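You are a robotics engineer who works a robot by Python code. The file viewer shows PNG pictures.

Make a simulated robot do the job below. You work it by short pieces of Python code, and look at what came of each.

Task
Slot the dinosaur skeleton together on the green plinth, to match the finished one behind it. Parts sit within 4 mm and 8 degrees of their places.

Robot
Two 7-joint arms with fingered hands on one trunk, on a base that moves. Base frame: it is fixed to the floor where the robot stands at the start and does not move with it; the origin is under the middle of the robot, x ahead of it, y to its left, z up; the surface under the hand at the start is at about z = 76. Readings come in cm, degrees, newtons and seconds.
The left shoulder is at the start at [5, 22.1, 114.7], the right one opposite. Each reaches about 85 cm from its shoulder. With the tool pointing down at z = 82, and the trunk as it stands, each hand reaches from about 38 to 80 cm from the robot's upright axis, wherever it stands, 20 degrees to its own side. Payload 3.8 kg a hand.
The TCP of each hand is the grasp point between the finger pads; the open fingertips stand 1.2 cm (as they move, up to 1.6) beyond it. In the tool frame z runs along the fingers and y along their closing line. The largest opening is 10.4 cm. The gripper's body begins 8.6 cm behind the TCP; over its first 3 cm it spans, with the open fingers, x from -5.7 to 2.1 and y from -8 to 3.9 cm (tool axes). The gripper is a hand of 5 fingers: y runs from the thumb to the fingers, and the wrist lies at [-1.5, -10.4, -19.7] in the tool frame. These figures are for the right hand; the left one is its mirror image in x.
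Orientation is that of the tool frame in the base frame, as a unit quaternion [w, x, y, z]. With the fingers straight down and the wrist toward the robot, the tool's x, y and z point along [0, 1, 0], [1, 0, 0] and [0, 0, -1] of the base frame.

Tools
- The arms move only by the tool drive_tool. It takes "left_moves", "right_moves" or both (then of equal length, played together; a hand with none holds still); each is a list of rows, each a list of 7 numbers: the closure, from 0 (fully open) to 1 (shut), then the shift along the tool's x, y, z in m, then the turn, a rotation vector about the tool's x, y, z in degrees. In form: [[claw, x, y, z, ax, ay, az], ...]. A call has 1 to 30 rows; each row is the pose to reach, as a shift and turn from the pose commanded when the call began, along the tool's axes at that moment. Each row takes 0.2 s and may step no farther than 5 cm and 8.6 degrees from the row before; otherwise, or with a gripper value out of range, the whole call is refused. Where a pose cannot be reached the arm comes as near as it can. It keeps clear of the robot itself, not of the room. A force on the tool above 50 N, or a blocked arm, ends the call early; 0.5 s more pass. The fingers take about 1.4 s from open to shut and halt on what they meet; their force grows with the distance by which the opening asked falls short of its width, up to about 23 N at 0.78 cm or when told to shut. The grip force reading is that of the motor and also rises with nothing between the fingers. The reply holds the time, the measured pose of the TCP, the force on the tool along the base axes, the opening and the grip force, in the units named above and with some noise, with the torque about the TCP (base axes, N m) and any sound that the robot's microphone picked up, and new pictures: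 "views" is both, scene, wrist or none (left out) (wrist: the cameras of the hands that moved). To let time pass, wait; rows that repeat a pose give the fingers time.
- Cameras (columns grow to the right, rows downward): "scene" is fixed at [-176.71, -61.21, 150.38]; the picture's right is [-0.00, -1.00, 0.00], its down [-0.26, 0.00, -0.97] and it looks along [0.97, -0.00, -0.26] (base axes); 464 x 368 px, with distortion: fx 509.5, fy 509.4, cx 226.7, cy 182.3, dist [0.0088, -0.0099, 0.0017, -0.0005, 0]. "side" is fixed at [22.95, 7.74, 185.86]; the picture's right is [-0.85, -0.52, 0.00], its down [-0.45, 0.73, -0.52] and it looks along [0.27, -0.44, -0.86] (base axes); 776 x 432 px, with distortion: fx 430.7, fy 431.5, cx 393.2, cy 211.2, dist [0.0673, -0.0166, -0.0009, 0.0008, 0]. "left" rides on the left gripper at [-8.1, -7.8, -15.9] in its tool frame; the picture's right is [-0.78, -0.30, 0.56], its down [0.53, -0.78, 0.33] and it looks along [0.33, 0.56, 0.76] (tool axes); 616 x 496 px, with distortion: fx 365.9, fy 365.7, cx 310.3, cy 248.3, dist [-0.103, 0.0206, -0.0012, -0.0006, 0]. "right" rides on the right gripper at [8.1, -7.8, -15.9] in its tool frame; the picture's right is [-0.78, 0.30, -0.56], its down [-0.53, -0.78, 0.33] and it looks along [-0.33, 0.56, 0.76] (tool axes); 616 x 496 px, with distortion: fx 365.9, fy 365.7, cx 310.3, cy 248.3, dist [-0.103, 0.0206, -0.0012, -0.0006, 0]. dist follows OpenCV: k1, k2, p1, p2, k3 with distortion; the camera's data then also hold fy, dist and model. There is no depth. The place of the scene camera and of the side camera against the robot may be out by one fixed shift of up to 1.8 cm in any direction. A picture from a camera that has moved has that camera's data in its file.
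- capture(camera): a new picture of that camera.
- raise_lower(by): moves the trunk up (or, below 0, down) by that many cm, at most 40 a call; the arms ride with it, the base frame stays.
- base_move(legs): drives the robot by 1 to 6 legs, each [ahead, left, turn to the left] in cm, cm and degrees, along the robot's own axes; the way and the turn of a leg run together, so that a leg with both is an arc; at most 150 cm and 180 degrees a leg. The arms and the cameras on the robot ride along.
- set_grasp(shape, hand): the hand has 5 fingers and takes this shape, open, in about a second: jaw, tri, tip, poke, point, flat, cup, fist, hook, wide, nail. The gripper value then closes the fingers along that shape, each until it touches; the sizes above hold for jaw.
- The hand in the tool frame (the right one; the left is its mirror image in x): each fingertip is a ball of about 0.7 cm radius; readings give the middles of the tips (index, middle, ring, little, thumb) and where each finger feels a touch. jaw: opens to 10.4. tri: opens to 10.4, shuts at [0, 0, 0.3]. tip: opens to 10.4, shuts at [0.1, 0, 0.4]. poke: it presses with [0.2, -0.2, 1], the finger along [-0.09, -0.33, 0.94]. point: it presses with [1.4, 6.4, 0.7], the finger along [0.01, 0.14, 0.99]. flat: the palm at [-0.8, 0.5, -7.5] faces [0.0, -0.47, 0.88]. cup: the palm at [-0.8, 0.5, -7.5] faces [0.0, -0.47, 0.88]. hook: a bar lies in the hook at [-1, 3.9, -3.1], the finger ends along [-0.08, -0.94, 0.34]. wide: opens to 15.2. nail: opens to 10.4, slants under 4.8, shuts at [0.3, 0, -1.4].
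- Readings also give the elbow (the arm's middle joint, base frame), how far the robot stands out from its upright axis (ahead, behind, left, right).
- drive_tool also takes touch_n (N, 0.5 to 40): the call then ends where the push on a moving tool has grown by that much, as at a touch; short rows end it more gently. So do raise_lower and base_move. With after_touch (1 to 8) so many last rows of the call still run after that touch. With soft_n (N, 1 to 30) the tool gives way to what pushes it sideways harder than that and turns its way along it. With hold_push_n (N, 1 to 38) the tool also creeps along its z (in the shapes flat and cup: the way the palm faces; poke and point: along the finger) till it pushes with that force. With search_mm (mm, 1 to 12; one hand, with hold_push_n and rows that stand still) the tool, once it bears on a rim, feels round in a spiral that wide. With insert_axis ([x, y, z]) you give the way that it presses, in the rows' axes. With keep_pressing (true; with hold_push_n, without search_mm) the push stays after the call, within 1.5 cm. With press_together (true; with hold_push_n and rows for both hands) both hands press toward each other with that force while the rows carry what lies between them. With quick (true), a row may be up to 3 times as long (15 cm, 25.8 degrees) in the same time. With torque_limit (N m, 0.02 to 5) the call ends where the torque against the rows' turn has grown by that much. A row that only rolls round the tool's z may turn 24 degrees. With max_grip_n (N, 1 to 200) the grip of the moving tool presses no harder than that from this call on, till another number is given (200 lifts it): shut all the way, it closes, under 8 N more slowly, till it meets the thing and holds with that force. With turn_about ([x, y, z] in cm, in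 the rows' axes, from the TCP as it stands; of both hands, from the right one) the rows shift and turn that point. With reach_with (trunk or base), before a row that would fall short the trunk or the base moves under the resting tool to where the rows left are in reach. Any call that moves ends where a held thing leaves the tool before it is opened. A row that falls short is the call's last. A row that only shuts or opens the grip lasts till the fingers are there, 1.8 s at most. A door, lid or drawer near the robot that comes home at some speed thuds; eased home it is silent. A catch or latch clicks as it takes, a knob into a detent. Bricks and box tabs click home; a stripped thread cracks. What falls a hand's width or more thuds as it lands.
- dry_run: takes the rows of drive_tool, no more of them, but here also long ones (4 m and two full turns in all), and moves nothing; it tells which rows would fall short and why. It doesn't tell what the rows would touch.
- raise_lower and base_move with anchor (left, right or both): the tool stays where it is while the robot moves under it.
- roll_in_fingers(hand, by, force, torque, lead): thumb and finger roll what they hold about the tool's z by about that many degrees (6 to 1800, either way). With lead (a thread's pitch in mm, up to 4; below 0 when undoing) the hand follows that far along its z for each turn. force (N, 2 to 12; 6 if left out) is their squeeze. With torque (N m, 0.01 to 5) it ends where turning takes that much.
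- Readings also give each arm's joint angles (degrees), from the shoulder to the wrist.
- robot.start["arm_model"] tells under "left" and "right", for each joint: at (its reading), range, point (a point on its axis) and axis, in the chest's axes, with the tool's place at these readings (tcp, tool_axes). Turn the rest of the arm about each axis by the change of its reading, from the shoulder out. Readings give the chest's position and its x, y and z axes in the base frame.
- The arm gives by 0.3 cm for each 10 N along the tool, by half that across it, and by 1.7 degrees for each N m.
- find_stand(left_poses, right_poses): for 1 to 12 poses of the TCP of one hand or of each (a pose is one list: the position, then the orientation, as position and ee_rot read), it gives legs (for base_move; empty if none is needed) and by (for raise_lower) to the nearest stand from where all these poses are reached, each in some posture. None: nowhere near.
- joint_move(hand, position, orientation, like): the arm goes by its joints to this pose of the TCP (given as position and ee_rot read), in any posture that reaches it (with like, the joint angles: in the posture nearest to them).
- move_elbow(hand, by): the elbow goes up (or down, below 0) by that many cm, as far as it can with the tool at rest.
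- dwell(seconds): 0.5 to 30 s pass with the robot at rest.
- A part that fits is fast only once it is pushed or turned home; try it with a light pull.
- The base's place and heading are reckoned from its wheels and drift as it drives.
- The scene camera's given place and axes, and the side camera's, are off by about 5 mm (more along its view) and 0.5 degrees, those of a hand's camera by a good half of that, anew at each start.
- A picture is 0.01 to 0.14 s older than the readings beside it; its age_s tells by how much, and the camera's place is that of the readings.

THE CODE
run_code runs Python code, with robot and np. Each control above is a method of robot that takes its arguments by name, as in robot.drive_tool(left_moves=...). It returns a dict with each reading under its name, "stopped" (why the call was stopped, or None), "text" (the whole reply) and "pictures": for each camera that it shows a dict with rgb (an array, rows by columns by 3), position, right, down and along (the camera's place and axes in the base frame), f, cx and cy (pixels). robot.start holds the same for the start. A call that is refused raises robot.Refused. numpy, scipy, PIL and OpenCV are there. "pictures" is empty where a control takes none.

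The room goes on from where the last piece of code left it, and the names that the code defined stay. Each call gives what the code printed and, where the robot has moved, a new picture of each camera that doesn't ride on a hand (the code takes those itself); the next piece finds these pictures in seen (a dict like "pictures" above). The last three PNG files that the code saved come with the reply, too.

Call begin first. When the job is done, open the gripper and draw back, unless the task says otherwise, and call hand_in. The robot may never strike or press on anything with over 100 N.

Request:
begin()

```text
The code runs in /workdir/runs/start0.
time_s: 0.0
left_position: [50.88, 26.4, 94.03]
left_ee_rot: [0.0, 0.707, 0.708, -0.001]
left_contact_force: [0.1, 0.0, -0.6]
left_moment: [0.02, -0.02, -0.01]
left_finger_gap: 10.34
left_finger_force: 0.0
left_shape: jaw
left_fingertips: [[-0.6, 5.78, 0.29], [1.11, 5.92, 0.39], [2.78, 5.99, -0.01], [4.27, 5.69, -1.89], [0.01, -5.89, 0.26]]
left_joint angles: [29.5, 23.8, -0.6, 120.9, 23.3, -102.6, 12.8]
left_elbow: [17.75, 33.72, 91.15]
right_position: [46.31, -22.51, 102.79]
right_ee_rot: [0.001, 0.707, 0.708, 0.0]
right_contact_force: [1.4, 0.4, 0.3]
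right_moment: [0.01, -0.03, -0.01]
right_finger_gap: 10.38
right_finger_force: 0.0
right_shape: jaw
right_fingertips: [[0.6, 5.88, 0.31], [-1.11, 5.86, 0.43], [-2.86, 5.79, 0.07], [-4.31, 5.73, -1.93], [0.02, -5.87, 0.22]]
right_joint angles: [62.3, 64.3, -35.7, 129.7, -119.2, 93.6, -129.5]
right_elbow: [18.22, -47.58, 108.04]
trunk travel left (down, up): [-22.5, 23.1]
robot x, y, heading: [-0.09, -0.35, 0.0]
stands out: [58.5, 31.6, 40.6, 55.4]
chest position: [1.14, 0.06, 115.18]
chest axes: [[0.99, 0.0, -0.1411], [0.0, 1.0, 0.0], [0.1411, 0.0, 0.99]]
at 0 s; pictures: scene, side
```

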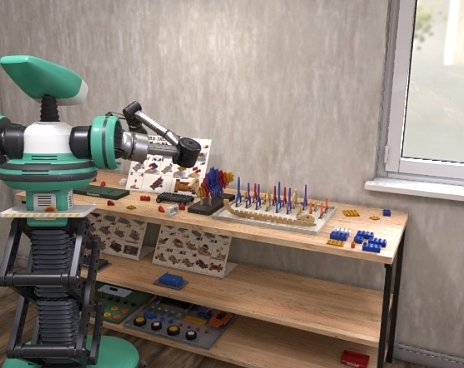

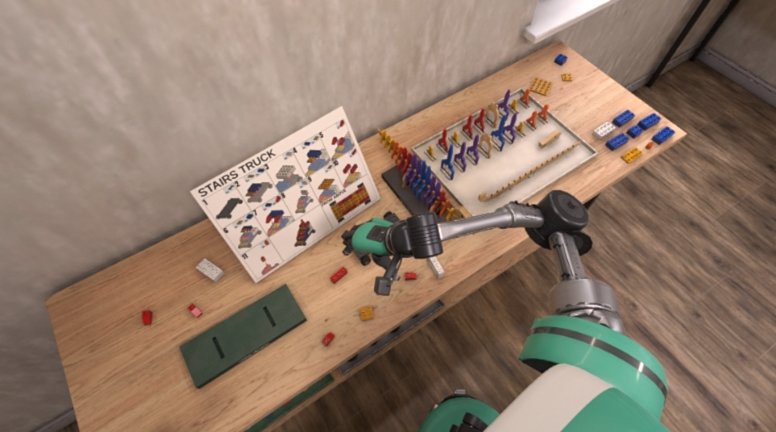

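```python
from PIL import Image
import cv2, json
print(robot.start.keys())
print(robot.start['arm_model'])
def save(p,name,scale=1,crop=None):
    im=Image.fromarray(np.asarray(p['rgb']).astype(np.uint8))
    if crop: im=im.crop(crop)
    if scale!=1: im=im.resize((int(im.width*scale),int(im.height*scale)),Image.LANCZOS)
    im.save(name)
P=robot.start['pictures']
for k,v in P.items(): print(k,{a:b for a,b in v.items() if a!='rgb'})
save(P['side'],'a.png',4,(360,60,640,260))
r=robot.capture('right'); print(r.keys())
l=robot.capture('left')
print(r.get('text'))
```

```text
dict_keys(['stopped', 'text', 'time_s', 'left_position', 'left_ee_rot', 'left_contact_force', 'left_moment', 'left_finger_gap', 'left_finger_force', 'left_shape', 'left_fingertips', 'left_joint angles', 'left_elbow', 'right_position', 'right_ee_rot', 'right_contact_force', 'right_moment', 'right_finger_gap', 'right_finger_force', 'right_shape', 'right_fingertips', 'right_joint angles', 'right_elbow', 'trunk travel left (down, up)', 'robot x, y, heading', 'stands out', 'chest position', 'chest axes', 'pictures', 'arm_model'])
{'left': {'at': [29.51, 23.8, -0.61, 120.91, 23.29, -102.64, 12.77], 'range': [[-66.0, 170.0], [-23.0, 147.0], [-147.0, 147.0], [2.0, 144.0], [-164.0, 164.0], [-115.0, 115.0], [-172.0, 172.0]], 'point': [[3.97, 15.21, 0.02], [3.97, 22.11, 0.02], [7.92, 25.65, -6.95], [19.72, 33.87, -21.78], [27.61, 32.61, -14.36], [39.13, 27.8, 4.12], [43.03, 27.8, 0.24]], 'axis': [[0.0, -1.0, 0.0], [0.8701, 0.0, 0.4928], [-0.4509, -0.4035, 0.7962], [0.1896, -0.9149, -0.3564], [-0.5167, 0.2157, -0.8286], [-0.156, -0.9753, -0.1566], [-0.7084, 0.0, 0.7058]], 'slides': [False, False, False, False, False, False, False], 'tcp': [52.25, 26.3, -13.94], 'tool_axes': [[0.0, 1.0, 0.0], [0.99, 0.0, 0.141], [0.141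, 0.0, -0.99]]}, 'right': {'at': [62.27, 64.26, -35.7, 129.69, -119.19, 93.61, -129.49], 'range': [[-66.0, 170.0], [-23.0, 147.0], [-147.0, 147.0], [2.0, 144.0], [-164.0, 164.0], [-115.0, 115.0], [-172.0, 172.0]], 'point': [[3.97, -15.21, 0.02], [3.97, -22.11, 0.02], [7.34, -30.0, -1.75], [17.69, -47.66, -4.47], [24.39, -41.15, 1.15], [33.38, -23.97, 12.17], [37.28, -23.97, 8.28]], 'axis': [[0.0, -1.0, 0.0], [-0.4652, 0.0, -0.8852], [0.3844, -0.9008, -0.202], [-0.3761, -0.3526, 0.8569], [0.4032, 0.7703, 0.494], [-0.5448, 0.6358, -0.5467], [0.7083, 0.0, -0.7059]], 'slides': [False, False, False, False, False, False, False], 'tcp': [46.5, -22.47, -5.89], 'tool_axes': [[-0.0001, 1.0, 0.0], [0.99, 0.0001, 0.1409], [0.1409, 0.0, -0.99]]}}
scene {'position': array([-176.71,  -61.21,  150.38]), 'right': array([-0.0044, -1.    ,  0.    ]), 'down': array([-0.2595,  0.0011, -0.9657]), 'along': array([ 0.9657, -0.0042, -0.2595]), 'f': 509.5, 'cx': 226.7, 'cy': 182.3, 'fy': 509.4, 'dist': array([ 0.0088, -0.0099,  0.0017, -0.0005,  0.    ]), 'model': 'radial', 'age_s': 0.11}
right {'position': array([ 38.52, -14.44, 118.69]), 'right': array([ 0.298 , -0.7758,  0.5562]), 'down': array([-0.7756, -0.5364, -0.3327]), 'along': array([ 0.5564, -0.3322, -0.7615]), 'f': 365.9, 'cx': 310.3, 'cy': 248.3, 'fy': 365.7, 'dist': array([-0.103 ,  0.0206, -0.0012, -0.0006,  0.    ]), 'model': 'radial', 'age_s': 0.105}
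left {'position': array([ 43.11,  18.17, 110.  ]), 'right': array([-0.2964, -0.7758, -0.5571]), 'down': array([-0.7764,  0.5354, -0.3326]), 'along': array([ 0.5562,  0.334 , -0.761 ]), 'f': 365.9, 'cx': 310.3, 'cy': 248.3, 'fy': 365.7, 'dist': array([-0.103 ,  0.0206, -0.0012, -0.0006,  0.    ]), 'model': 'radial', 'age_s': 0.116}
side {'position': array([ 22.95,   7.74, 185.86]), 'right': array([-0.8541, -0.5201,  0.    ]), 'down': array([-0.445 ,  0.7307, -0.5177]), 'along': array([ 0.2693, -0.4421, -0.8556]), 'f': 430.7, 'cx': 393.2, 'cy': 211.2, 'fy': 431.5, 'dist': array([ 0.0673, -0.0166, -0.0009,  0.0008,  0.    ]), 'model': 'radial', 'age_s': 0.097}
Traceback (most recent call last):
  File "code1", line 14, in <module>
    r=robot.capture('right'); print(r.keys())
TypeError: Robot.__getattr__.<locals>.call() takes 0 positional arguments but 1 was given
at 0 s; pictures: a.png
```

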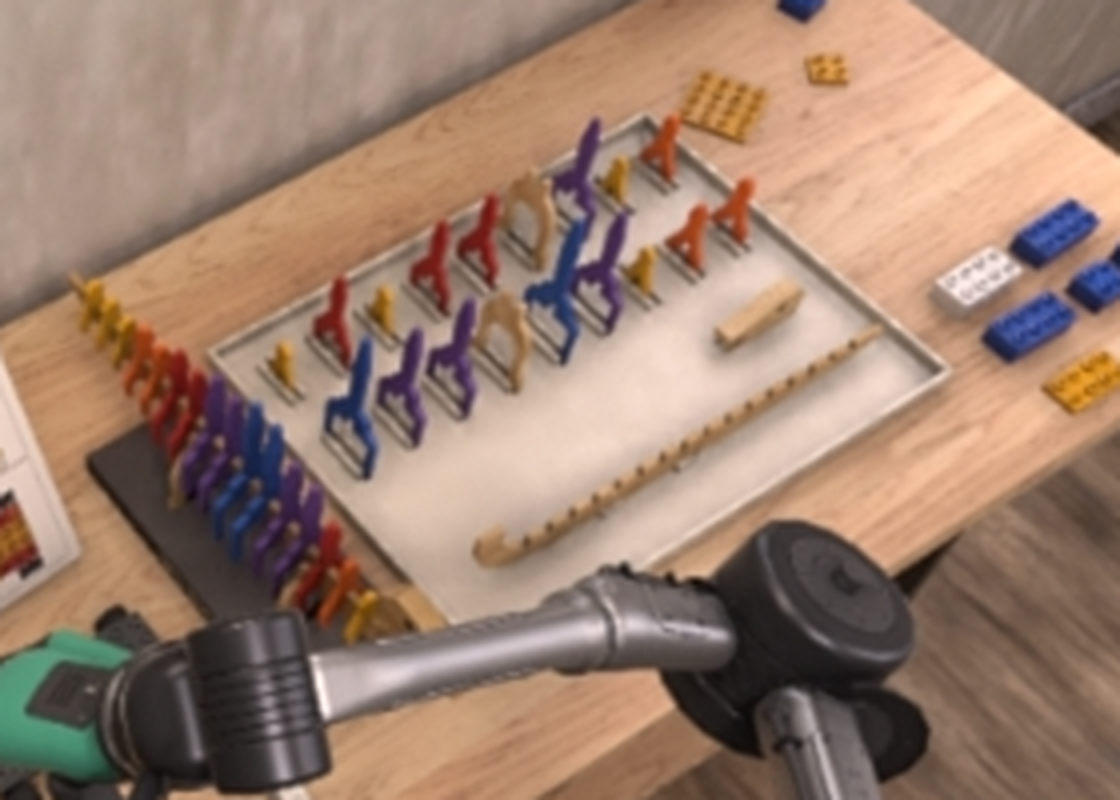

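```python
r=robot.capture(camera='right'); print(r.keys())
l=robot.capture(camera='left')
print(r.get('text'))
save(r['pictures']['right'],'a.png',2)
save(l['pictures']['left'],'b.png',2)
save(P['scene'],'c.png',4,(60,120,400,270))
```

```text
dict_keys(['stopped', 'text', 'taken', 'pictures'])
taken
at 0 s; pictures: a.png, b.png, c.png
```

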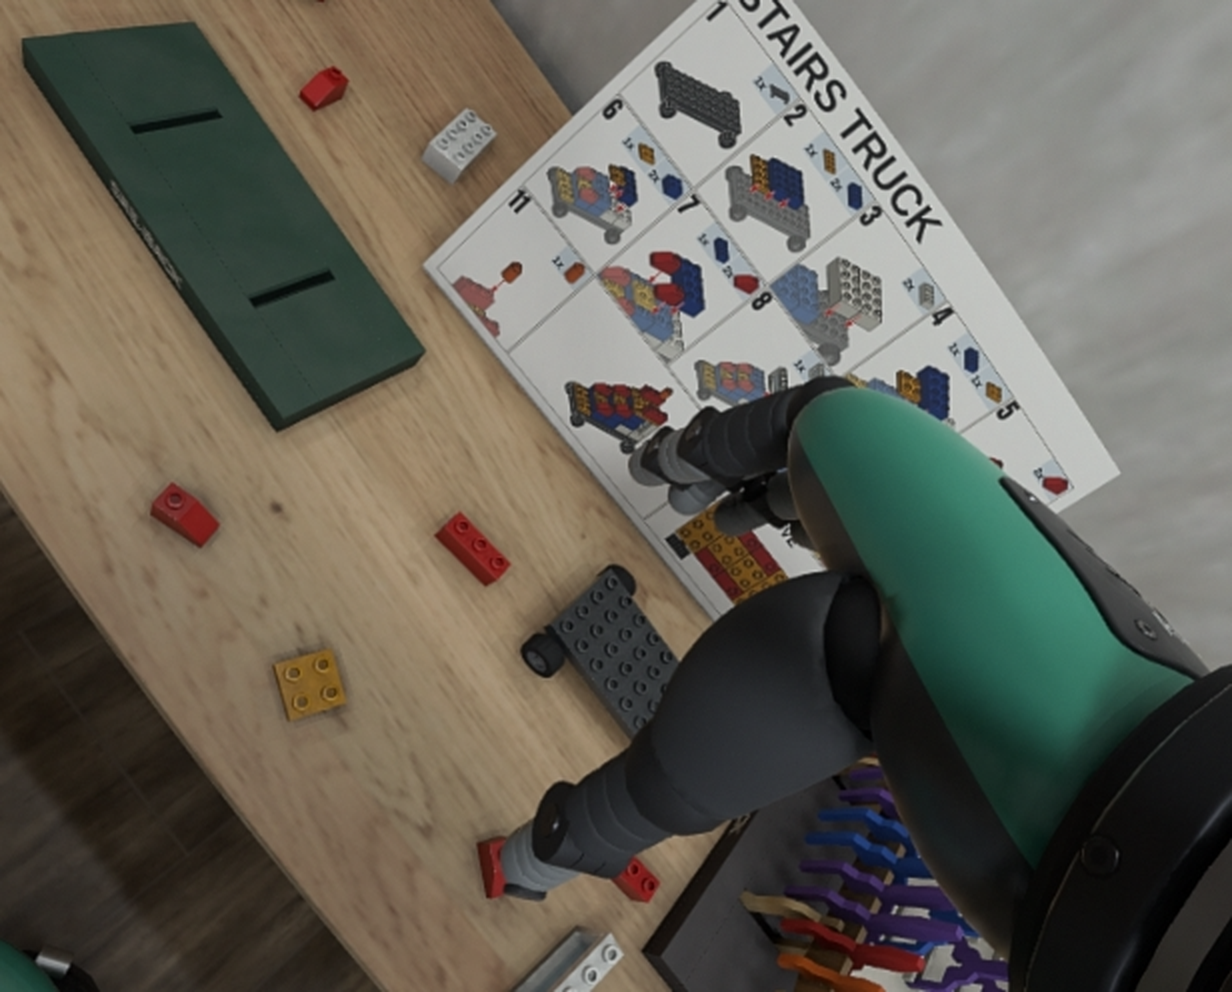

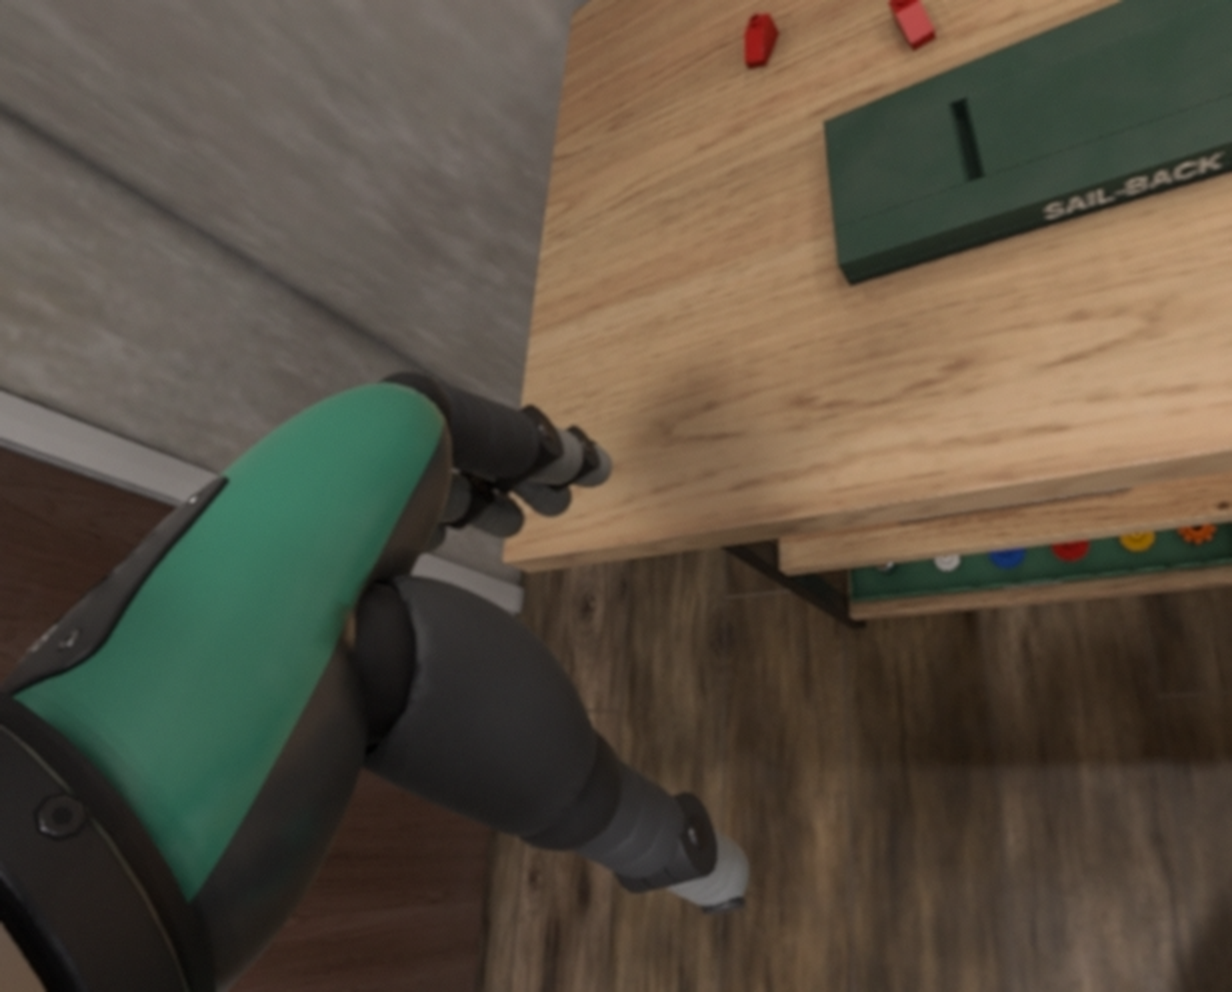

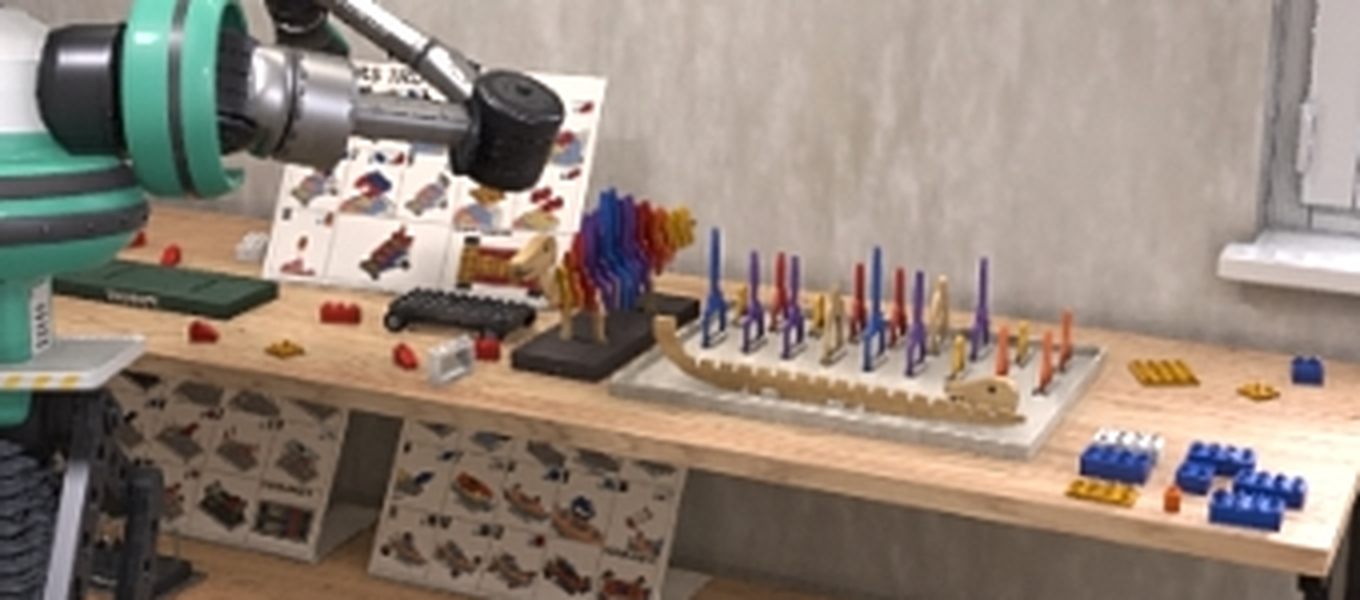

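```python
import time, pickle
from scipy.spatial.transform import Rotation as Rot, Slerp
np.set_printoptions(precision=2,suppress=True,linewidth=150)
def Kd(p): return np.array([[p['f'],0,p['cx']],[0,p.get('fy',p['f']),p['cy']],[0,0,1.]]),np.array(p.get('dist',np.zeros(5)),float)
def camR(p):
    M=np.stack([p['right'],p['down'],p['along']],1).astype(float)
    u,s,vt=np.linalg.svd(M); return u@vt
def ray(p,uv):
    K,d=Kd(p); uv=np.array(uv,float).reshape(-1,1,2)
    n=cv2.undistortPointsIter(uv,K,d,None,None,(cv2.TERM_CRITERIA_COUNT|cv2.TERM_CRITERIA_EPS,50,1e-9)).reshape(-1,2)
    v=np.c_[n,np.ones(len(n))]@camR(p).T
    return v/np.linalg.norm(v,axis=1)[:,None]
def onz(p,uv,z):
    v=ray(p,uv); o=np.array(p['position'],float)
    return np.squeeze(o+v*((z-o[2])/v[:,2])[:,None])
def onplane(p,uv,pt,n):
    v=ray(p,uv); o=np.array(p['position'],float); n=np.array(n,float)
    return np.squeeze(o+v*(((np.array(pt)-o)@n)/(v@n))[:,None])
def proj(p,X):
    K,d=Kd(p); X=np.array(X,float).reshape(-1,3)
    c=(X-p['position'])@camR(p)
    uv,_=cv2.projectPoints(c,np.zeros(3),np.zeros(3),K,d)
    return np.squeeze(uv.reshape(-1,2))
def tri(obs):
    A=np.zeros((3,3));b=np.zeros(3)
    for p,uv in obs:
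        v=ray(p,uv)[0]; M=np.eye(3)-np.outer(v,v); A+=M; b+=M@p['position']
    X=np.linalg.solve(A,b)
    return X,[np.round(proj(p,X)-np.array(uv),1) for p,uv in obs]
S=P['side']; C=P['scene']
print('table',onz(S,[(46,296),(559,42),(687,134),(331,358)],76))
print('plinth',onz(S,[(180,347),(286,284),(306,318),(197,386)],78))
print('slots',onz(S,[(214,337),(224,358),(265,306),(274,325)],78))
print('tray',onz(S,[(411,148),(522,88),(597,153)],77))
print('model',onz(S,[(382,175),(408,210)],78))
print('card',onz(S,[(256,282),(381,198)],76))
R0=r['pictures']['right']
print('plinth R',onz(R0,[(11,20),(97,11),(212,175),(143,209)],78), onz(R0,[(66,65),(110,56),(125,152),(166,136)],78))
print(tri([(S,(306,318)),(R0,(143,209))]),tri([(S,(286,284)),(R0,(212,175))]),tri([(S,(180,347)),(R0,(97,11))]))
```

```text
table [[ 120.85   19.54   76.  ]
 [  42.7  -146.08   76.  ]
 [  -8.51 -123.29   76.  ]
 [  48.7    -5.14   76.  ]]
plinth [[ 81.02  11.62  78.  ]
 [ 69.42 -14.07  78.  ]
 [ 59.35  -9.54  78.  ]
 [ 71.12  15.92  78.  ]]
slots [[75.75  5.74 78.  ]
 [70.19  8.19 78.  ]
 [70.23 -6.64 78.  ]
 [65.11 -4.03 78.  ]]
tray [[  64.7   -71.88   77.  ]
 [  44.81 -115.29   77.  ]
 [  13.35 -100.32   77.  ]]
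model [[ 66.61 -57.32  78.  ]
 [ 53.41 -50.61  78.  ]]
card [[ 77.52 -10.79  76.  ]
 [ 63.12 -51.1   76.  ]]
plinth R [[ 70.81  14.59  78.  ]
 [ 80.72  10.09  78.  ]
 [ 68.97 -15.07  78.  ]
 [ 59.27 -10.76  78.  ]] [[70.02  6.72 78.  ]
 [75.42  4.37 78.  ]
 [64.37 -5.17 78.  ]
 [69.9  -7.52 78.  ]]
(array([ 60.82, -10.29,  74.41]), [array([-0.4, -1.1]), array([-2.2,  0.9])]) (array([ 70.76, -14.87,  75.32]), [array([ 0.1, -1.1]), array([-2.1,  0. ])]) (array([82.45, 11.47, 75.95]), [array([-0.3, -1.5]), array([-2.7,  0.4])])
at 0 s; pictures: none, as the robot has not moved
```

```python
lib=r'''
import numpy as np, cv2, pickle, time
from PIL import Image, ImageDraw
from scipy.spatial.transform import Rotation as Rot
TH=-25.5
RT=Rot.from_euler('z',TH,degrees=True).as_matrix()   # table axes in base frame
ST={'last':None,'claw':{'left':0.,'right':0.}}
def upd(r):
    if 'right_position' in r: ST['last']=r
    if r.get('stopped'): print('STOPPED:',r['stopped'])
    return r
def q2R(q): return Rot.from_quat([q[1],q[2],q[3],q[0]]).as_matrix()
def R2q(R):
    q=Rot.from_matrix(R).as_quat(); return [float(q[3]),float(q[0]),float(q[1]),float(q[2])]
def pose(h,r=None):
    r=r or ST['last']; return RT.T@np.array(r[h+'_position'],float), RT.T@q2R(r[h+'_ee_rot'])
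def basepose():
    x,y,a=ST['last']['robot x, y, heading']; p=RT.T@np.array([x,y,0]); return np.array([p[0],p[1],a-TH])
def force(h,r=None):
    r=r or ST['last']; return RT.T@np.array(r[h+'_contact_force'],float)
def toT(p):
    q=dict(p)
    for k in ('position','right','down','along'): q[k]=RT.T@np.array(p[k],float)
    q['rgb']=np.asarray(p['rgb']).astype(np.uint8)
    return q
def cap(c):
    p=toT(robot.capture(camera=c)['pictures'][c]); p['cam']=c
    if c in ('left','right'): p['tcp']=pose(c)
    return p
def Rz(a): return Rot.from_euler('z',a,degrees=True).as_matrix()
def Ry(a): return Rot.from_euler('y',a,degrees=True).as_matrix()
def Rx(a): return Rot.from_euler('x',a,degrees=True).as_matrix()
DOWN=np.array([[0,1,0],[1,0,0],[0,0,-1.]])
def mkrows(h,p,R,claw=None,step=3.0,astep=6.0,hold=0,frm=None,nmin=1):
    p0,R0=frm or pose(h)
    if R is None: R=R0
    if p is None: p=p0
    d=R0.T@(np.array(p,float)-p0); rv=Rot.from_matrix(R0.T@R).as_rotvec(degrees=True)
    n=int(max(nmin,np.ceil(np.linalg.norm(d)/step),np.ceil(np.linalg.norm(rv)/astep)))
    c=ST['claw'][h] if claw is None else claw
    rows=[[float(c)]+[float(x) for x in d*(i/n)/100]+[float(x) for x in rv*(i/n)] for i in range(1,n+1)]
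    return rows+[rows[-1]]*hold
def move(h,p=None,R=None,claw=None,step=3.0,astep=6.0,hold=0,**kw):
    p0,R0=pose(h)
    if p is None: p=p0
    if R is None: R=R0
    for it in range(6):
        rows=mkrows(h,p,R,claw,step,astep,hold)
        if claw is not None: ST['claw'][h]=claw
        r=upd(robot.drive_tool(**{h+'_moves':rows[:30]},**kw))
        if len(rows)<=30 or r.get('stopped'): break
    return r
def err(h,p,R):
    p0,R0=pose(h); return np.round(p0-np.array(p),2), round(float(np.degrees(Rot.from_matrix(R0.T@R).magnitude())),2)
def dry(h,p,R):
    return robot.dry_run(**{h+'_moves':mkrows(h,p,R,step=8,astep=15)})['text']
def jmove(h,p,R,like=None):
    kw={} if like is None else {'like':[float(x) for x in like]}
    return upd(robot.joint_move(hand=h,position=[float(x) for x in RT@np.array(p,float)],orientation=R2q(RT@R),**kw))
def goto(x,y,a=0,**kw):
    b=basepose(); d=Rz(b[2]).T@np.array([x-b[0],y-b[1],0])
    return upd(robot.base_move(legs=[[float(d[0]),float(d[1]),float(a-b[2])]],**kw))
def state():
    r=ST['last']; print('t',r['time_s'],'base',basepose(),'chest',RT.T@np.array(r['chest position']),'trunk',r['trunk travel left (down, up)'],'out',r['stands out'])
    for h in ('left','right'):
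        p,R=pose(h); print(h,p,'z',R[:,2],'y',R[:,1],'gap',r[h+'_finger_gap'],'gf',r[h+'_finger_force'],'F',force(h),'J',r[h+'_joint angles'],'elb',RT.T@np.array(r[h+'_elbow']))
'''
open('lib.py','w').write(lib); exec(lib)
upd(robot.start)
state()
p,R=pose('left'); r=move('left',p+[0,0,10]); 
r=upd(robot.base_move(legs=[[0,0,-25.5]])); print(r['text'])
state()
CAMT={}
for h,pp in (('left',P['left']),('right',P['right'])):
    p,R=pose(h,robot.start); q=toT(pp); CAMT[h]=(R.T@(q['position']-p),R.T@camR(q)); print(CAMT[h])
```

```text
t 0.0 base [ 0.07 -0.35 25.5 ] chest [  1.     0.54 115.18] trunk [-22.5, 23.1] out [58.5, 31.6, 40.6, 55.4]
left [34.56 45.73 94.03] z [-0. -0. -1.] y [ 0.9   0.43 -0.  ] gap 10.34 gf 0.0 F [ 0.09  0.04 -0.6 ] J [29.5, 23.8, -0.6, 120.9, 23.3, -102.6, 12.8] elb [ 1.5  38.08 91.15]
right [ 51.49  -0.38 102.79] z [ 0. -0. -1.] y [0.9  0.43 0.  ] gap 10.38 gf 0.0 F [1.09 0.96 0.3 ] J [62.3, 64.3, -35.7, 129.7, -119.2, 93.6, -129.5] elb [ 36.93 -35.1  108.04]
time_s: 3.1
left_position: [57.3, 2.38, 104.02]
left_ee_rot: [0.0, 0.845, 0.535, 0.0]
left_contact_force: [-0.3, -0.1, 0.6]
left_moment: [0.01, -0.02, 0.0]
left_finger_gap: 10.34
left_finger_force: 0.0
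left_shape: jaw
left_fingertips: [[-0.6, 5.78, 0.29], [1.11, 5.92, 0.39], [2.78, 5.99, -0.01], [4.27, 5.69, -1.89], [0.01, -5.89, 0.26]]
left_joint angles: [47.7, 29.6, -4.5, 118.3, 33.0, -114.7, 18.9]
left_elbow: [36.76, 22.79, 96.68]
right_position: [32.42, -40.0, 102.96]
right_ee_rot: [0.0, 0.844, 0.536, 0.001]
right_contact_force: [-0.1, -1.2, -1.1]
right_moment: [-0.01, 0.0, -0.03]
right_finger_gap: 10.38
right_finger_force: 0.0
right_shape: jaw
right_fingertips: [[0.6, 5.88, 0.31], [-1.11, 5.86, 0.43], [-2.86, 5.79, 0.07], [-4.31, 5.73, -1.93], [0.02, -5.87, 0.22]]
right_joint angles: [62.4, 64.2, -35.7, 129.7, -119.1, 93.7, -129.5]
right_elbow: [-4.13, -50.63, 108.24]
trunk travel left (down, up): [-22.5, 23.2]
robot x, y, heading: [-0.38, -0.11, -25.6]
stands out: [58.5, 36.5, 43.5, 55.3]
chest position: [1.05, -0.56, 115.08]
chest axes: [[0.8959, -0.4211, -0.1416], [0.4253, 0.9051, -0.0003], [0.1283, -0.0599, 0.9899]]
t 3.1 base [-0.3  -0.26 -0.1 ] chest [  1.19  -0.05 115.08] trunk [-22.5, 23.2] out [58.5, 36.5, 43.5, 55.3]
left [ 50.69  26.82 104.02] z [ 0.  0. -1.] y [1. 0. 0.] gap 10.34 gf 0.0 F [-0.23 -0.22  0.6 ] J [47.7, 29.6, -4.5, 118.3, 33.0, -114.7, 18.9] elb [23.37 36.4  96.68]
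right [ 46.48 -22.15 102.96] z [ 0.  0. -1.] y [1.   0.01 0.  ] gap 10.38 gf 0.0 F [ 0.43 -1.13 -1.1 ] J [62.4, 64.2, -35.7, 129.7, -119.1, 93.7, -129.5] elb [ 18.07 -47.48 108.24]
(array([ -8.24,  -7.8 , -15.95]), array([[-0.77,  0.54,  0.33],
       [-0.3 , -0.78,  0.56],
       [ 0.56,  0.33,  0.76]]))
(array([  8.06,  -7.76, -15.92]), array([[-0.78, -0.53, -0.33],
       [ 0.3 , -0.78,  0.55],
       [-0.55,  0.33,  0.76]]))
at 3 s; pictures: scene, side
```

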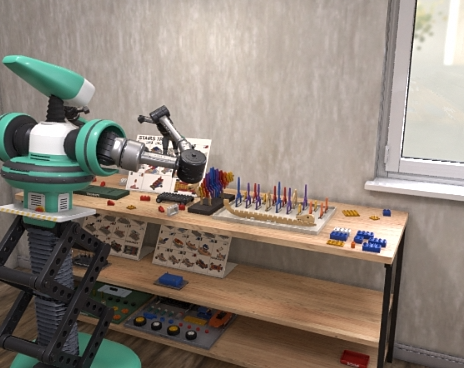

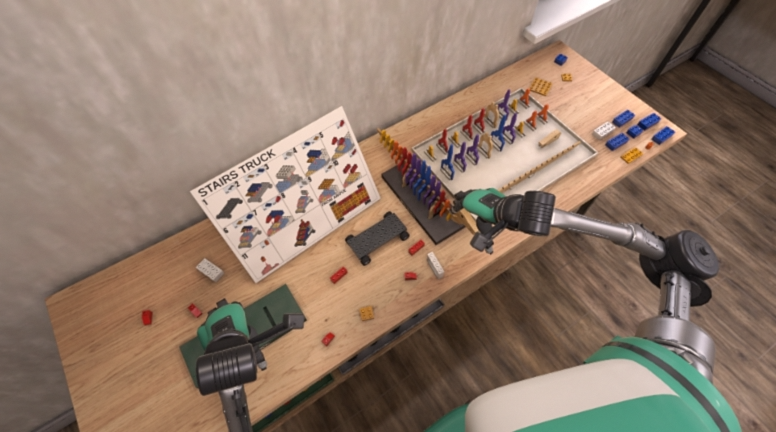

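```python
lib2=r'''
def lookpos(h,target,R,dist,px=(220,220)):
    t,Rc=CAMT[h]
    if h=='left' and px==(220,220): px=(400,220)
    v=np.array([(px[0]-310.3)/365.9,(px[1]-248.3)/365.7,1]); v/=np.linalg.norm(v)
    campos=np.array(target,float)-dist*(R@Rc@v)
    return campos-R@t
def upright(p,center,fov=40,size=(1000,800),up=(0,0,1)):
    # virtual pinhole view aimed at center with the given up direction
    a=np.array(center,float)-p['position']; a/=np.linalg.norm(a)
    rt=np.cross(a,up); rt/=np.linalg.norm(rt); dn=np.cross(a,rt)
    f=size[0]/2/np.tan(np.radians(fov/2))
    q={'position':p['position'],'right':rt,'down':dn,'along':a,'f':f,'fy':f,'cx':size[0]/2,'cy':size[1]/2,'dist':np.zeros(5),'tcp':p.get('tcp'),'cam':p.get('cam')}
    xs,ys=np.meshgrid(np.arange(size[0]),np.arange(size[1]))
    V=((xs-q['cx'])/f)[...,None]*rt+((ys-q['cy'])/f)[...,None]*dn+a
    q['rgb']=sample(p,V.reshape(-1,3)).reshape(size[1],size[0],3) if False else remapdirs(p,V)
    return q
def remapdirs(p,V):
    c=V@camR(p); K,d=Kd(p)
    z=np.maximum(c[...,2],1e-6); x=c[...,0]/z; y=c[...,1]/z; r2=x*x+y*y
    k=1+d[0]*r2+d[1]*r2*r2
    xd=x*k+2*d[2]*x*y+d[3]*(r2+2*x*x); yd=y*k+d[2]*(r2+2*y*y)+2*d[3]*x*y
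    return cv2.remap(np.ascontiguousarray(p['rgb']),np.clip(K[0,0]*xd+K[0,2],-1e4,1e4).astype(np.float32),np.clip(K[1,1]*yd+K[1,2],-1e4,1e4).astype(np.float32),cv2.INTER_CUBIC)
def ortho(p,o,ex,ey,xr,yr,s=40):
    # picture of the plane o+x*ex+y*ey ; x to the right, y up; s px per cm
    xs=np.arange(xr[0],xr[1],1/s); ys=np.arange(yr[1],yr[0],-1/s)
    X,Y=np.meshgrid(xs,ys)
    V=np.array(o,float)+X[...,None]*np.array(ex,float)+Y[...,None]*np.array(ey,float)-p['position']
    return remapdirs(p,V)
def grid(im,xr,yr,s,st=1,lab=1):
    im=im.copy(); ov=im.copy()
    for x in np.arange(np.ceil(xr[0]/st)*st,xr[1],st):
        u=int(round((x-xr[0])*s)); cv2.line(ov,(u,0),(u,im.shape[0]),(0,255,255),1)
    for y in np.arange(np.ceil(yr[0]/st)*st,yr[1],st):
        v=int(round((yr[1]-y)*s)); cv2.line(ov,(0,v),(im.shape[1],v),(0,255,255),1)
    im=cv2.addWeighted(im,0.72,ov,0.28,0)
    for x in np.arange(np.ceil(xr[0]/lab)*lab,xr[1],lab):
        cv2.putText(im,'%g'%x,(int((x-xr[0])*s)+2,12),0,0.42,(255,255,0),1,cv2.LINE_AA)
    for y in np.arange(np.ceil(yr[0]/lab)*lab,yr[1],lab):
        cv2.putText(im,'%g'%y,(2,int((yr[1]-y)*s)-2),0,0.42,(255,255,0),1,cv2.LINE_AA)
    return im
def gam(im,g=0.7): return (255*(im/255.)**g).astype(np.uint8)
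def sv(im,name='a.png'): Image.fromarray(im).save(name)
'''
exec(lib2); open('lib2.py','w').write(lib2)
ST_S=toT(S)
print(onz(ST_S,[(382,175),(436,243),(401,166)],78.5), onz(ST_S,[(411,148),(522,88),(597,153)],77))
V={}
p=lookpos('right',[70,-27,84],DOWN,36); print(p,dry('right',p,DOWN))
```

```text
[[ 84.49 -22.87  78.5 ]
 [ 56.59 -22.99  78.5 ]
 [ 84.16 -29.65  78.5 ]] [[ 89.34 -37.02  77.  ]
 [ 90.07 -84.77  77.  ]
 [ 55.24 -84.8   77.  ]]
[ 58.88 -31.62  98.54] every row is in reach
right fingertips at the last pose, as now bent (base frame): [[45.0, -55.9, 98.1], [44.3, -57.5, 98.0], [43.6, -59.0, 98.4], [42.8, -60.3, 100.3], [34.2, -51.4, 98.2]]
at 3 s; pictures: scene, side
```

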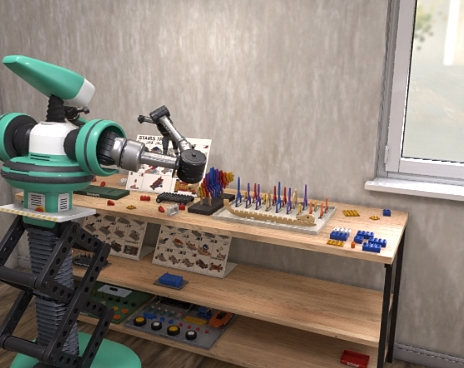

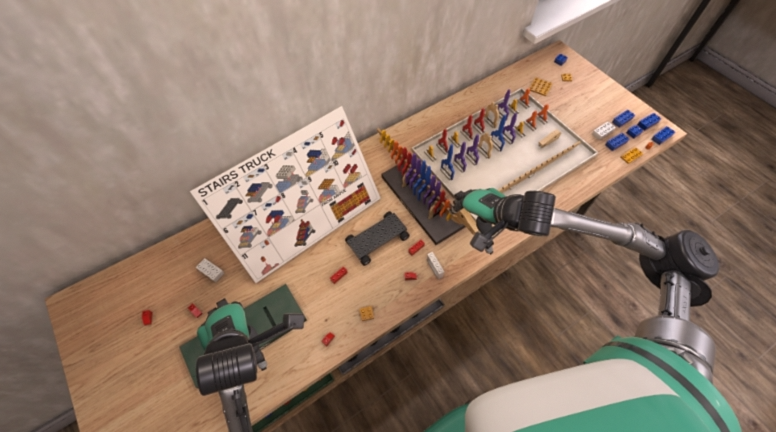

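```python
move('right',[56,-32,103],DOWN); V['m1']=cap('right')
move('right',[58,-55,103],DOWN); V['t1']=cap('right')
save(V['m1'],'a.png',2); save(V['t1'],'b.png',2)
state()
```

```text
t 8.4 base [-0.3  -0.26  0.  ] chest [  1.01   0.07 115.28] trunk [-22.5, 23.2] out [64.6, 36.5, 43.4, 55.3]
left [ 50.65  26.82 104.03] z [ 0.  0. -1.] y [1.   0.01 0.  ] gap 10.34 gf 0.0 F [-0.04  0.09  0.1 ] J [47.4, 29.5, -4.5, 118.3, 32.8, -114.5, 18.8] elb [23.22 36.49 96.84]
right [ 57.33 -48.3  103.06] z [ 0.   -0.01 -1.  ] y [ 1.   -0.02  0.  ] gap 10.38 gf 0.0 F [ 0.41  0.31 -1.1 ] J [117.8, 77.3, -100.5, 83.0, -91.8, 62.3, -172.5] elb [ 14.41 -50.17 117.25]
at 8 s; pictures: scene, side, a.png, b.png
```

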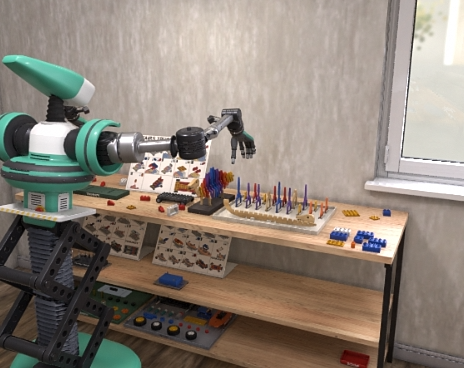

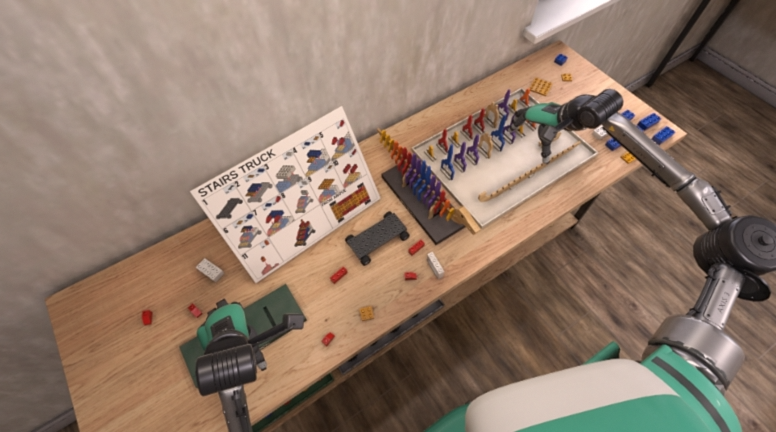

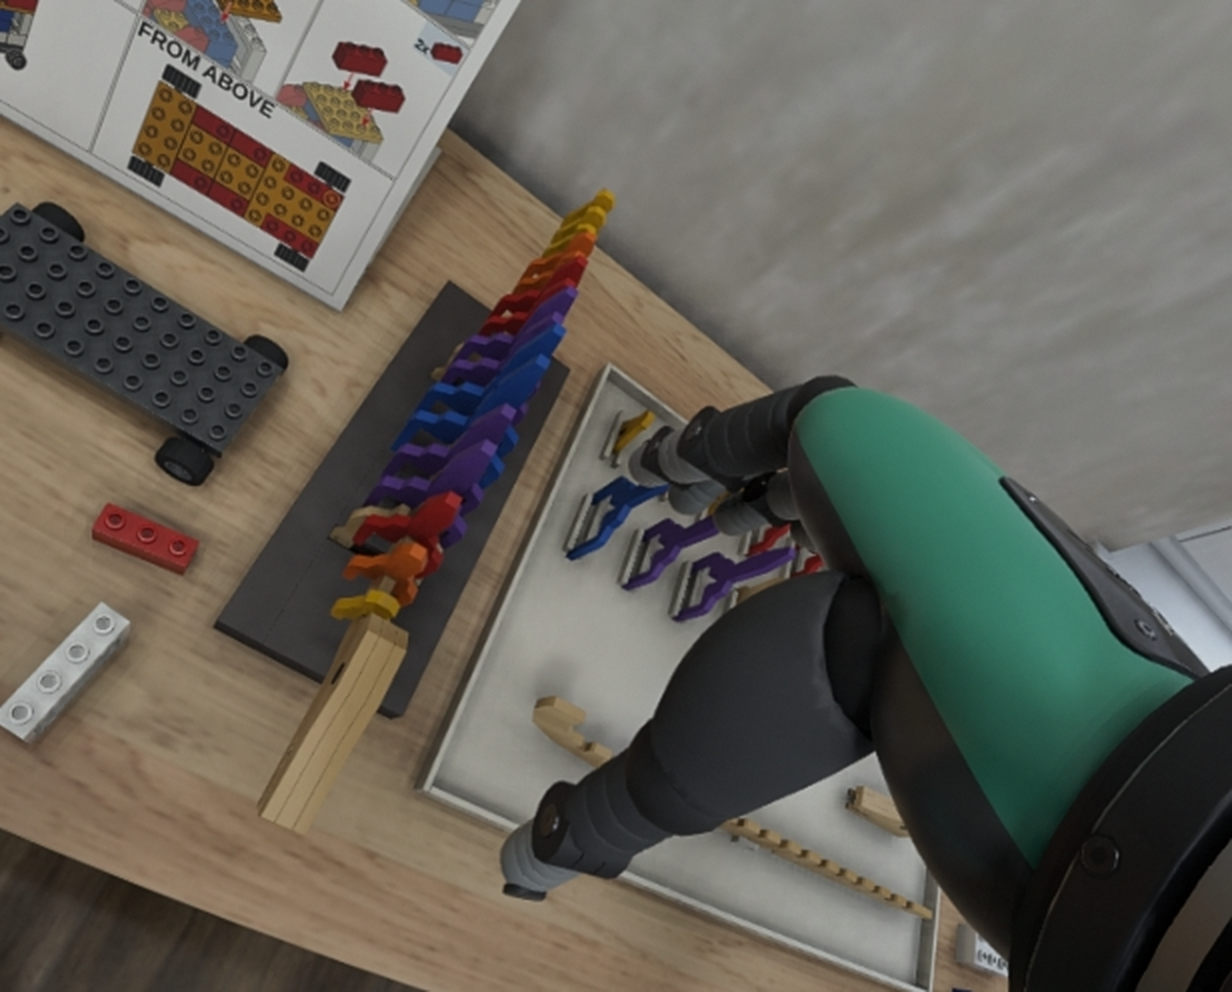

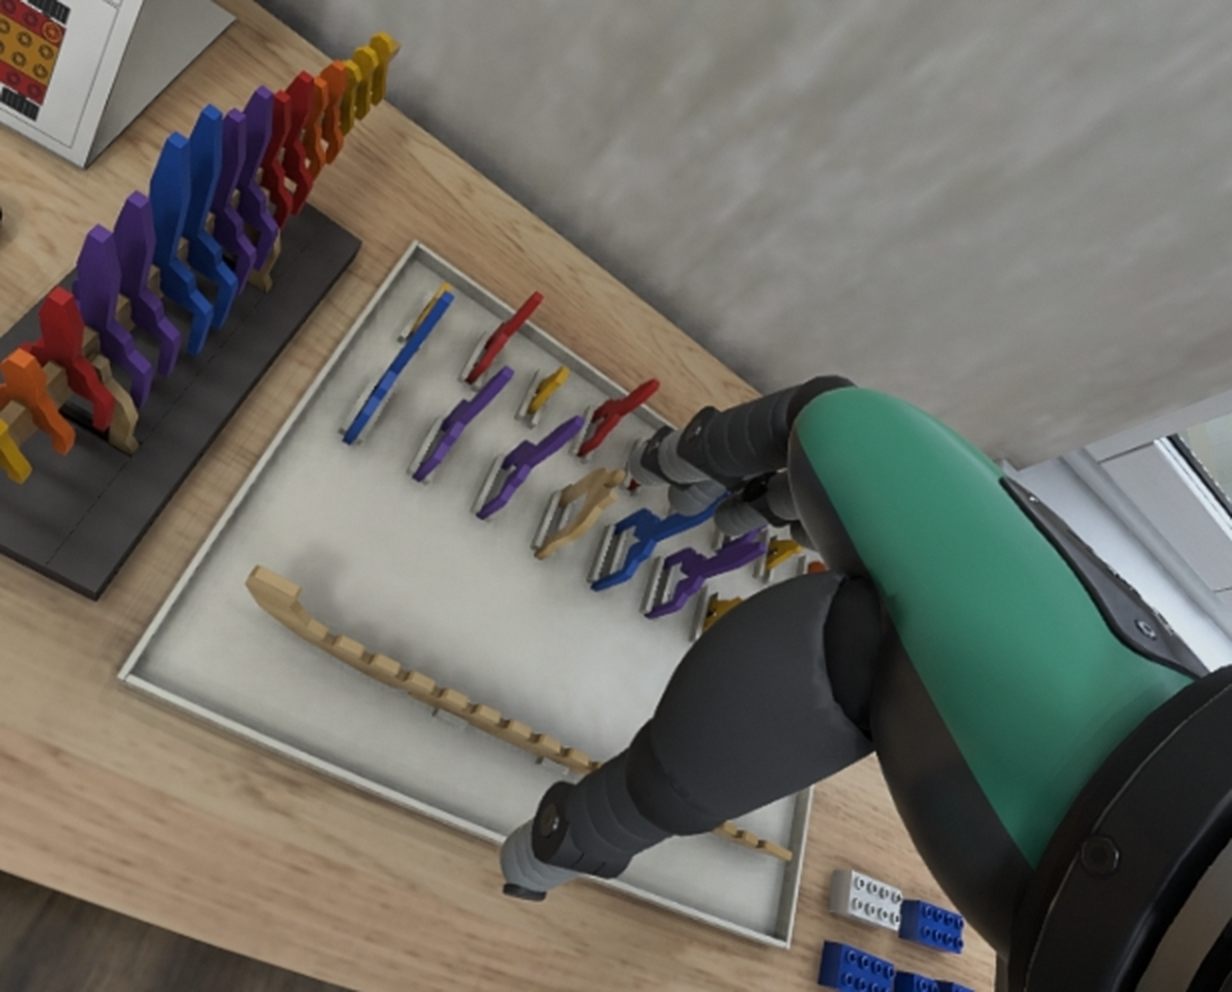

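```python
lib3=r'''
from scipy.optimize import least_squares
AM=robot.start['arm_model']
def chest():
    r=ST['last']; return RT.T@np.array(r['chest position'],float), RT.T@np.array(r['chest axes'],float).T
def fk(h,q,ch=None,full=False):
    m=AM[h]; R=np.eye(3); t=np.zeros(3); pts=[]
    for i in range(7):
        a=np.array(m['axis'][i]); a=a/np.linalg.norm(a); pt=np.array(m['point'][i])
        pts.append(R@pt+t)
        Ri=cv2.Rodrigues(a*np.radians(q[i]-m['at'][i]))[0]
        t=t+R@(pt-Ri@pt); R=R@Ri
    cp,cR=ch or chest()
    p=cR@(R@np.array(m['tcp'])+t)+cp; Rt=cR@R@np.array(m['tool_axes']).T
    if full: return p,Rt,[cR@x+cp for x in pts]
    return p,Rt
def ik(h,p,R,q0,ch=None,w=0.02):
    ch=ch or chest(); rg=np.array(AM[h]['range']); mid=rg.mean(1); hw=(rg[:,1]-rg[:,0])/2
    def f(q):
        a,b=fk(h,q,ch)
        return np.r_[a-p,cv2.Rodrigues(b.T@R)[0].ravel()*30,w*20*((q-mid)/hw)**3]
    s=least_squares(f,np.clip(q0,rg[:,0]+1,rg[:,1]-1),bounds=(rg[:,0],rg[:,1]),max_nfev=60)
    e=np.linalg.norm(s.fun[:6]); marg=np.min(np.minimum(s.x-rg[:,0],rg[:,1]-s.x))
    return s.x,e,marg
QN={'left':[40,35,-10,90,25,-70,15],'right':[40,35,-10,90,-25,-70,-15]}
def iks(h,p,R,ch=None,n=8,seed=0):
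    rg=np.array(AM[h]['range']); rs=np.random.RandomState(seed); out=[]
    for i in range(n):
        q0=np.array([rs.uniform(0,100),rs.uniform(10,70),rs.uniform(-60,30),rs.uniform(50,110),rs.uniform(-120,120),rs.uniform(-80,80),rs.uniform(-120,120)])
        q,e,m=ik(h,np.array(p,float),R,q0,ch)
        if e<0.4 and not any(np.abs(q-o[0]).max()<15 for o in out): out.append((q,e,m))
    return sorted(out,key=lambda o:-o[2])
'''
exec(lib3); open('lib3.py','w').write(lib3)
for h in ('left','right'): print(fk(h,ST['last'][h+'_joint angles'])[0],pose(h)[0])
r=upd(robot.raise_lower(by=12)); state(); print(chest())
for h in ('right','left'):
  for nm,R in (('down',DOWN),('yaw45',Rz(45)@DOWN),('yaw90',Rz(90)@DOWN),('yaw-90',Rz(-90)@DOWN)):
    sg=1 if h=='right' else -1
    R_=R if h=='right' else {'down':DOWN,'yaw45':Rz(-45)@DOWN,'yaw90':Rz(-90)@DOWN,'yaw-90':Rz(90)@DOWN}[nm]
    print(h,nm,[(np.round(q).tolist(),round(m)) for q,e,m in iks(h,[55,-5*sg,92],R_,n=6)])
```

```text
[ 50.61  26.78 104.1 ] [ 50.65  26.82 104.03]
[ 57.2  -48.16 103.1 ] [ 57.33 -48.3  103.06]
t 10.4 base [-0.3  -0.26  0.  ] chest [ -1.88   0.01 127.33] trunk [-34.5, 11.2] out [63.8, 36.5, 44.0, 54.7]
left [ 50.66  26.75 115.92] z [ 0.  0. -1.] y [1.   0.01 0.  ] gap 10.34 gf 0.0 F [ 0.58 -0.06 -0.6 ] J [44.4, 31.0, -8.6, 111.9, 33.3, -109.4, 19.0] elb [ 20.96  36.8  110.51]
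right [ 56.63 -48.23 116.59] z [ 0.04 -0.01 -1.  ] y [ 1.   -0.02  0.04] gap 10.38 gf 0.0 F [ 0.67  0.21 -0.2 ] J [113.2, 73.4, -102.3, 78.5, -90.9, 60.3, -172.6] elb [ 12.7  -49.27 130.71]
(array([ -1.88,   0.01, 127.33]), array([[ 1.  , -0.01,  0.04],
       [ 0.01,  1.  ,  0.  ],
       [-0.04,  0.  ,  1.  ]]))
right down [([60.0, 29.0, -75.0, 91.0, 29.0, -71.0, 65.0], 44), ([85.0, 28.0, -106.0, 91.0, -136.0, 60.0, -98.0], 28)]
right yaw45 [([57.0, 33.0, -67.0, 85.0, 60.0, -53.0, 2.0], 56), ([35.0, 15.0, -30.0, 85.0, -141.0, 71.0, 164.0], 8), ([85.0, 34.0, -106.0, 85.0, -103.0, 33.0, -167.0], 5)]
right yaw90 [([72.0, 25.0, -82.0, 59.0, -71.0, 62.0, 113.0], 48), ([62.0, 22.0, -63.0, 59.0, 92.0, -70.0, -65.0], 45)]
right yaw-90 [([83.0, -7.0, -110.0, 41.0, -105.0, 99.0, -40.0], 16), ([79.0, -6.0, -100.0, 41.0, 64.0, -103.0, 139.0], 12), ([52.0, -23.0, -15.0, 41.0, 143.0, 110.0, -70.0], 0)]
left down [([60.0, 27.0, -74.0, 90.0, 29.0, -72.0, 64.0], 43), ([85.0, 27.0, -106.0, 90.0, -136.0, 59.0, -98.0], 28)]
left yaw45 [([58.0, 32.0, -68.0, 84.0, 60.0, -53.0, 2.0], 55), ([36.0, 14.0, -32.0, 84.0, -141.0, 71.0, 164.0], 8), ([85.0, 33.0, -106.0, 84.0, -102.0, 33.0, -167.0], 5)]
left yaw90 [([72.0, 23.0, -82.0, 58.0, -71.0, 62.0, 113.0], 46), ([63.0, 21.0, -63.0, 58.0, 92.0, -70.0, -66.0], 44)]
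left yaw-90 [([83.0, -8.0, -110.0, 39.0, -106.0, 99.0, -41.0], 15), ([77.0, -7.0, -94.0, 39.0, 57.0, -104.0, 136.0], 11), ([53.0, -23.0, -17.0, 39.0, 146.0, 109.0, -69.0], 0)]
at 10 s; pictures: scene, side
```

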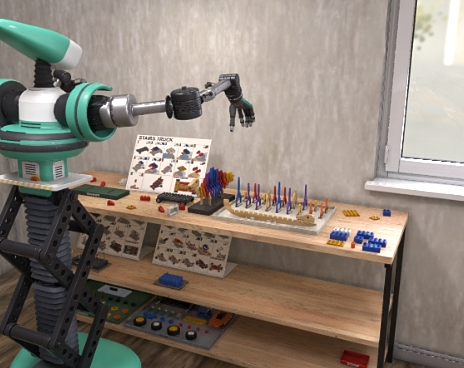

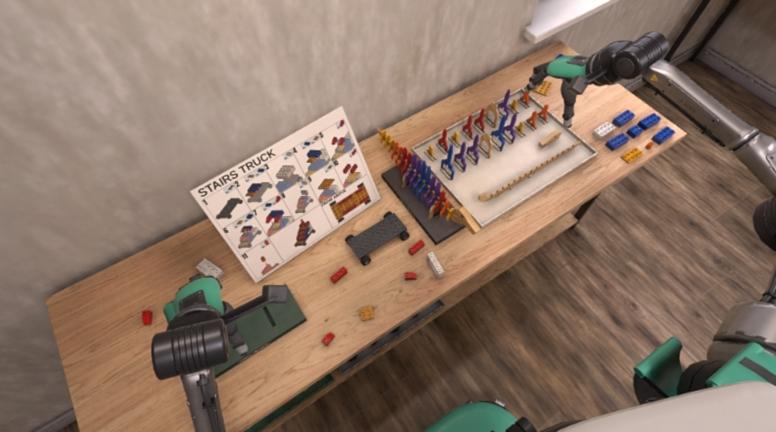

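```python
R=Rz(45)@DOWN; p=[48,-30,114]
sol=iks('right',p,R); print([(np.round(q).tolist(),round(m)) for q,e,m in sol])
q=[s for s in sol if s[0][5]<0][0][0]
r=jmove('right',p,R,like=q); state()
def handpts(h,p,R):
    s=1 if h=='right' else -1
    L=np.array([[0.6,5.9,1],[-4.3,5.7,-1],[0,-6,1],[8.1,-7.8,-15.9],[-1.5,-10.4,-19.7]])*[s,1,1]
    return L@R.T+p
```

```text
[([70.0, 76.0, -55.0, 103.0, 100.0, -70.0, -19.0], 41), ([-17.0, 124.0, 10.0, 103.0, -36.0, 41.0, 139.0], 23)]
t 15.0 base [-0.3  -0.26  0.  ] chest [ -1.93  -0.06 127.05] trunk [-34.5, 11.2] out [58.5, 36.5, 44.0, 56.7]
left [ 50.74  26.82 116.22] z [ 0.  0. -1.] y [1.   0.01 0.  ] gap 10.34 gf 0.0 F [ 0.03 -0.54 -0.3 ] J [45.1, 30.9, -8.6, 111.9, 33.5, -109.9, 19.1] elb [ 21.47  36.93 110.49]
right [ 47.96 -29.87 113.96] z [-0.  0. -1.] y [0.71 0.71 0.  ] gap 10.39 gf 0.0 F [0.33 0.93 0.1 ] J [73.8, 76.1, -57.9, 103.2, 101.0, -69.6, -19.3] elb [ 11.81 -49.95 125.48]
at 15 s; pictures: scene, side
```

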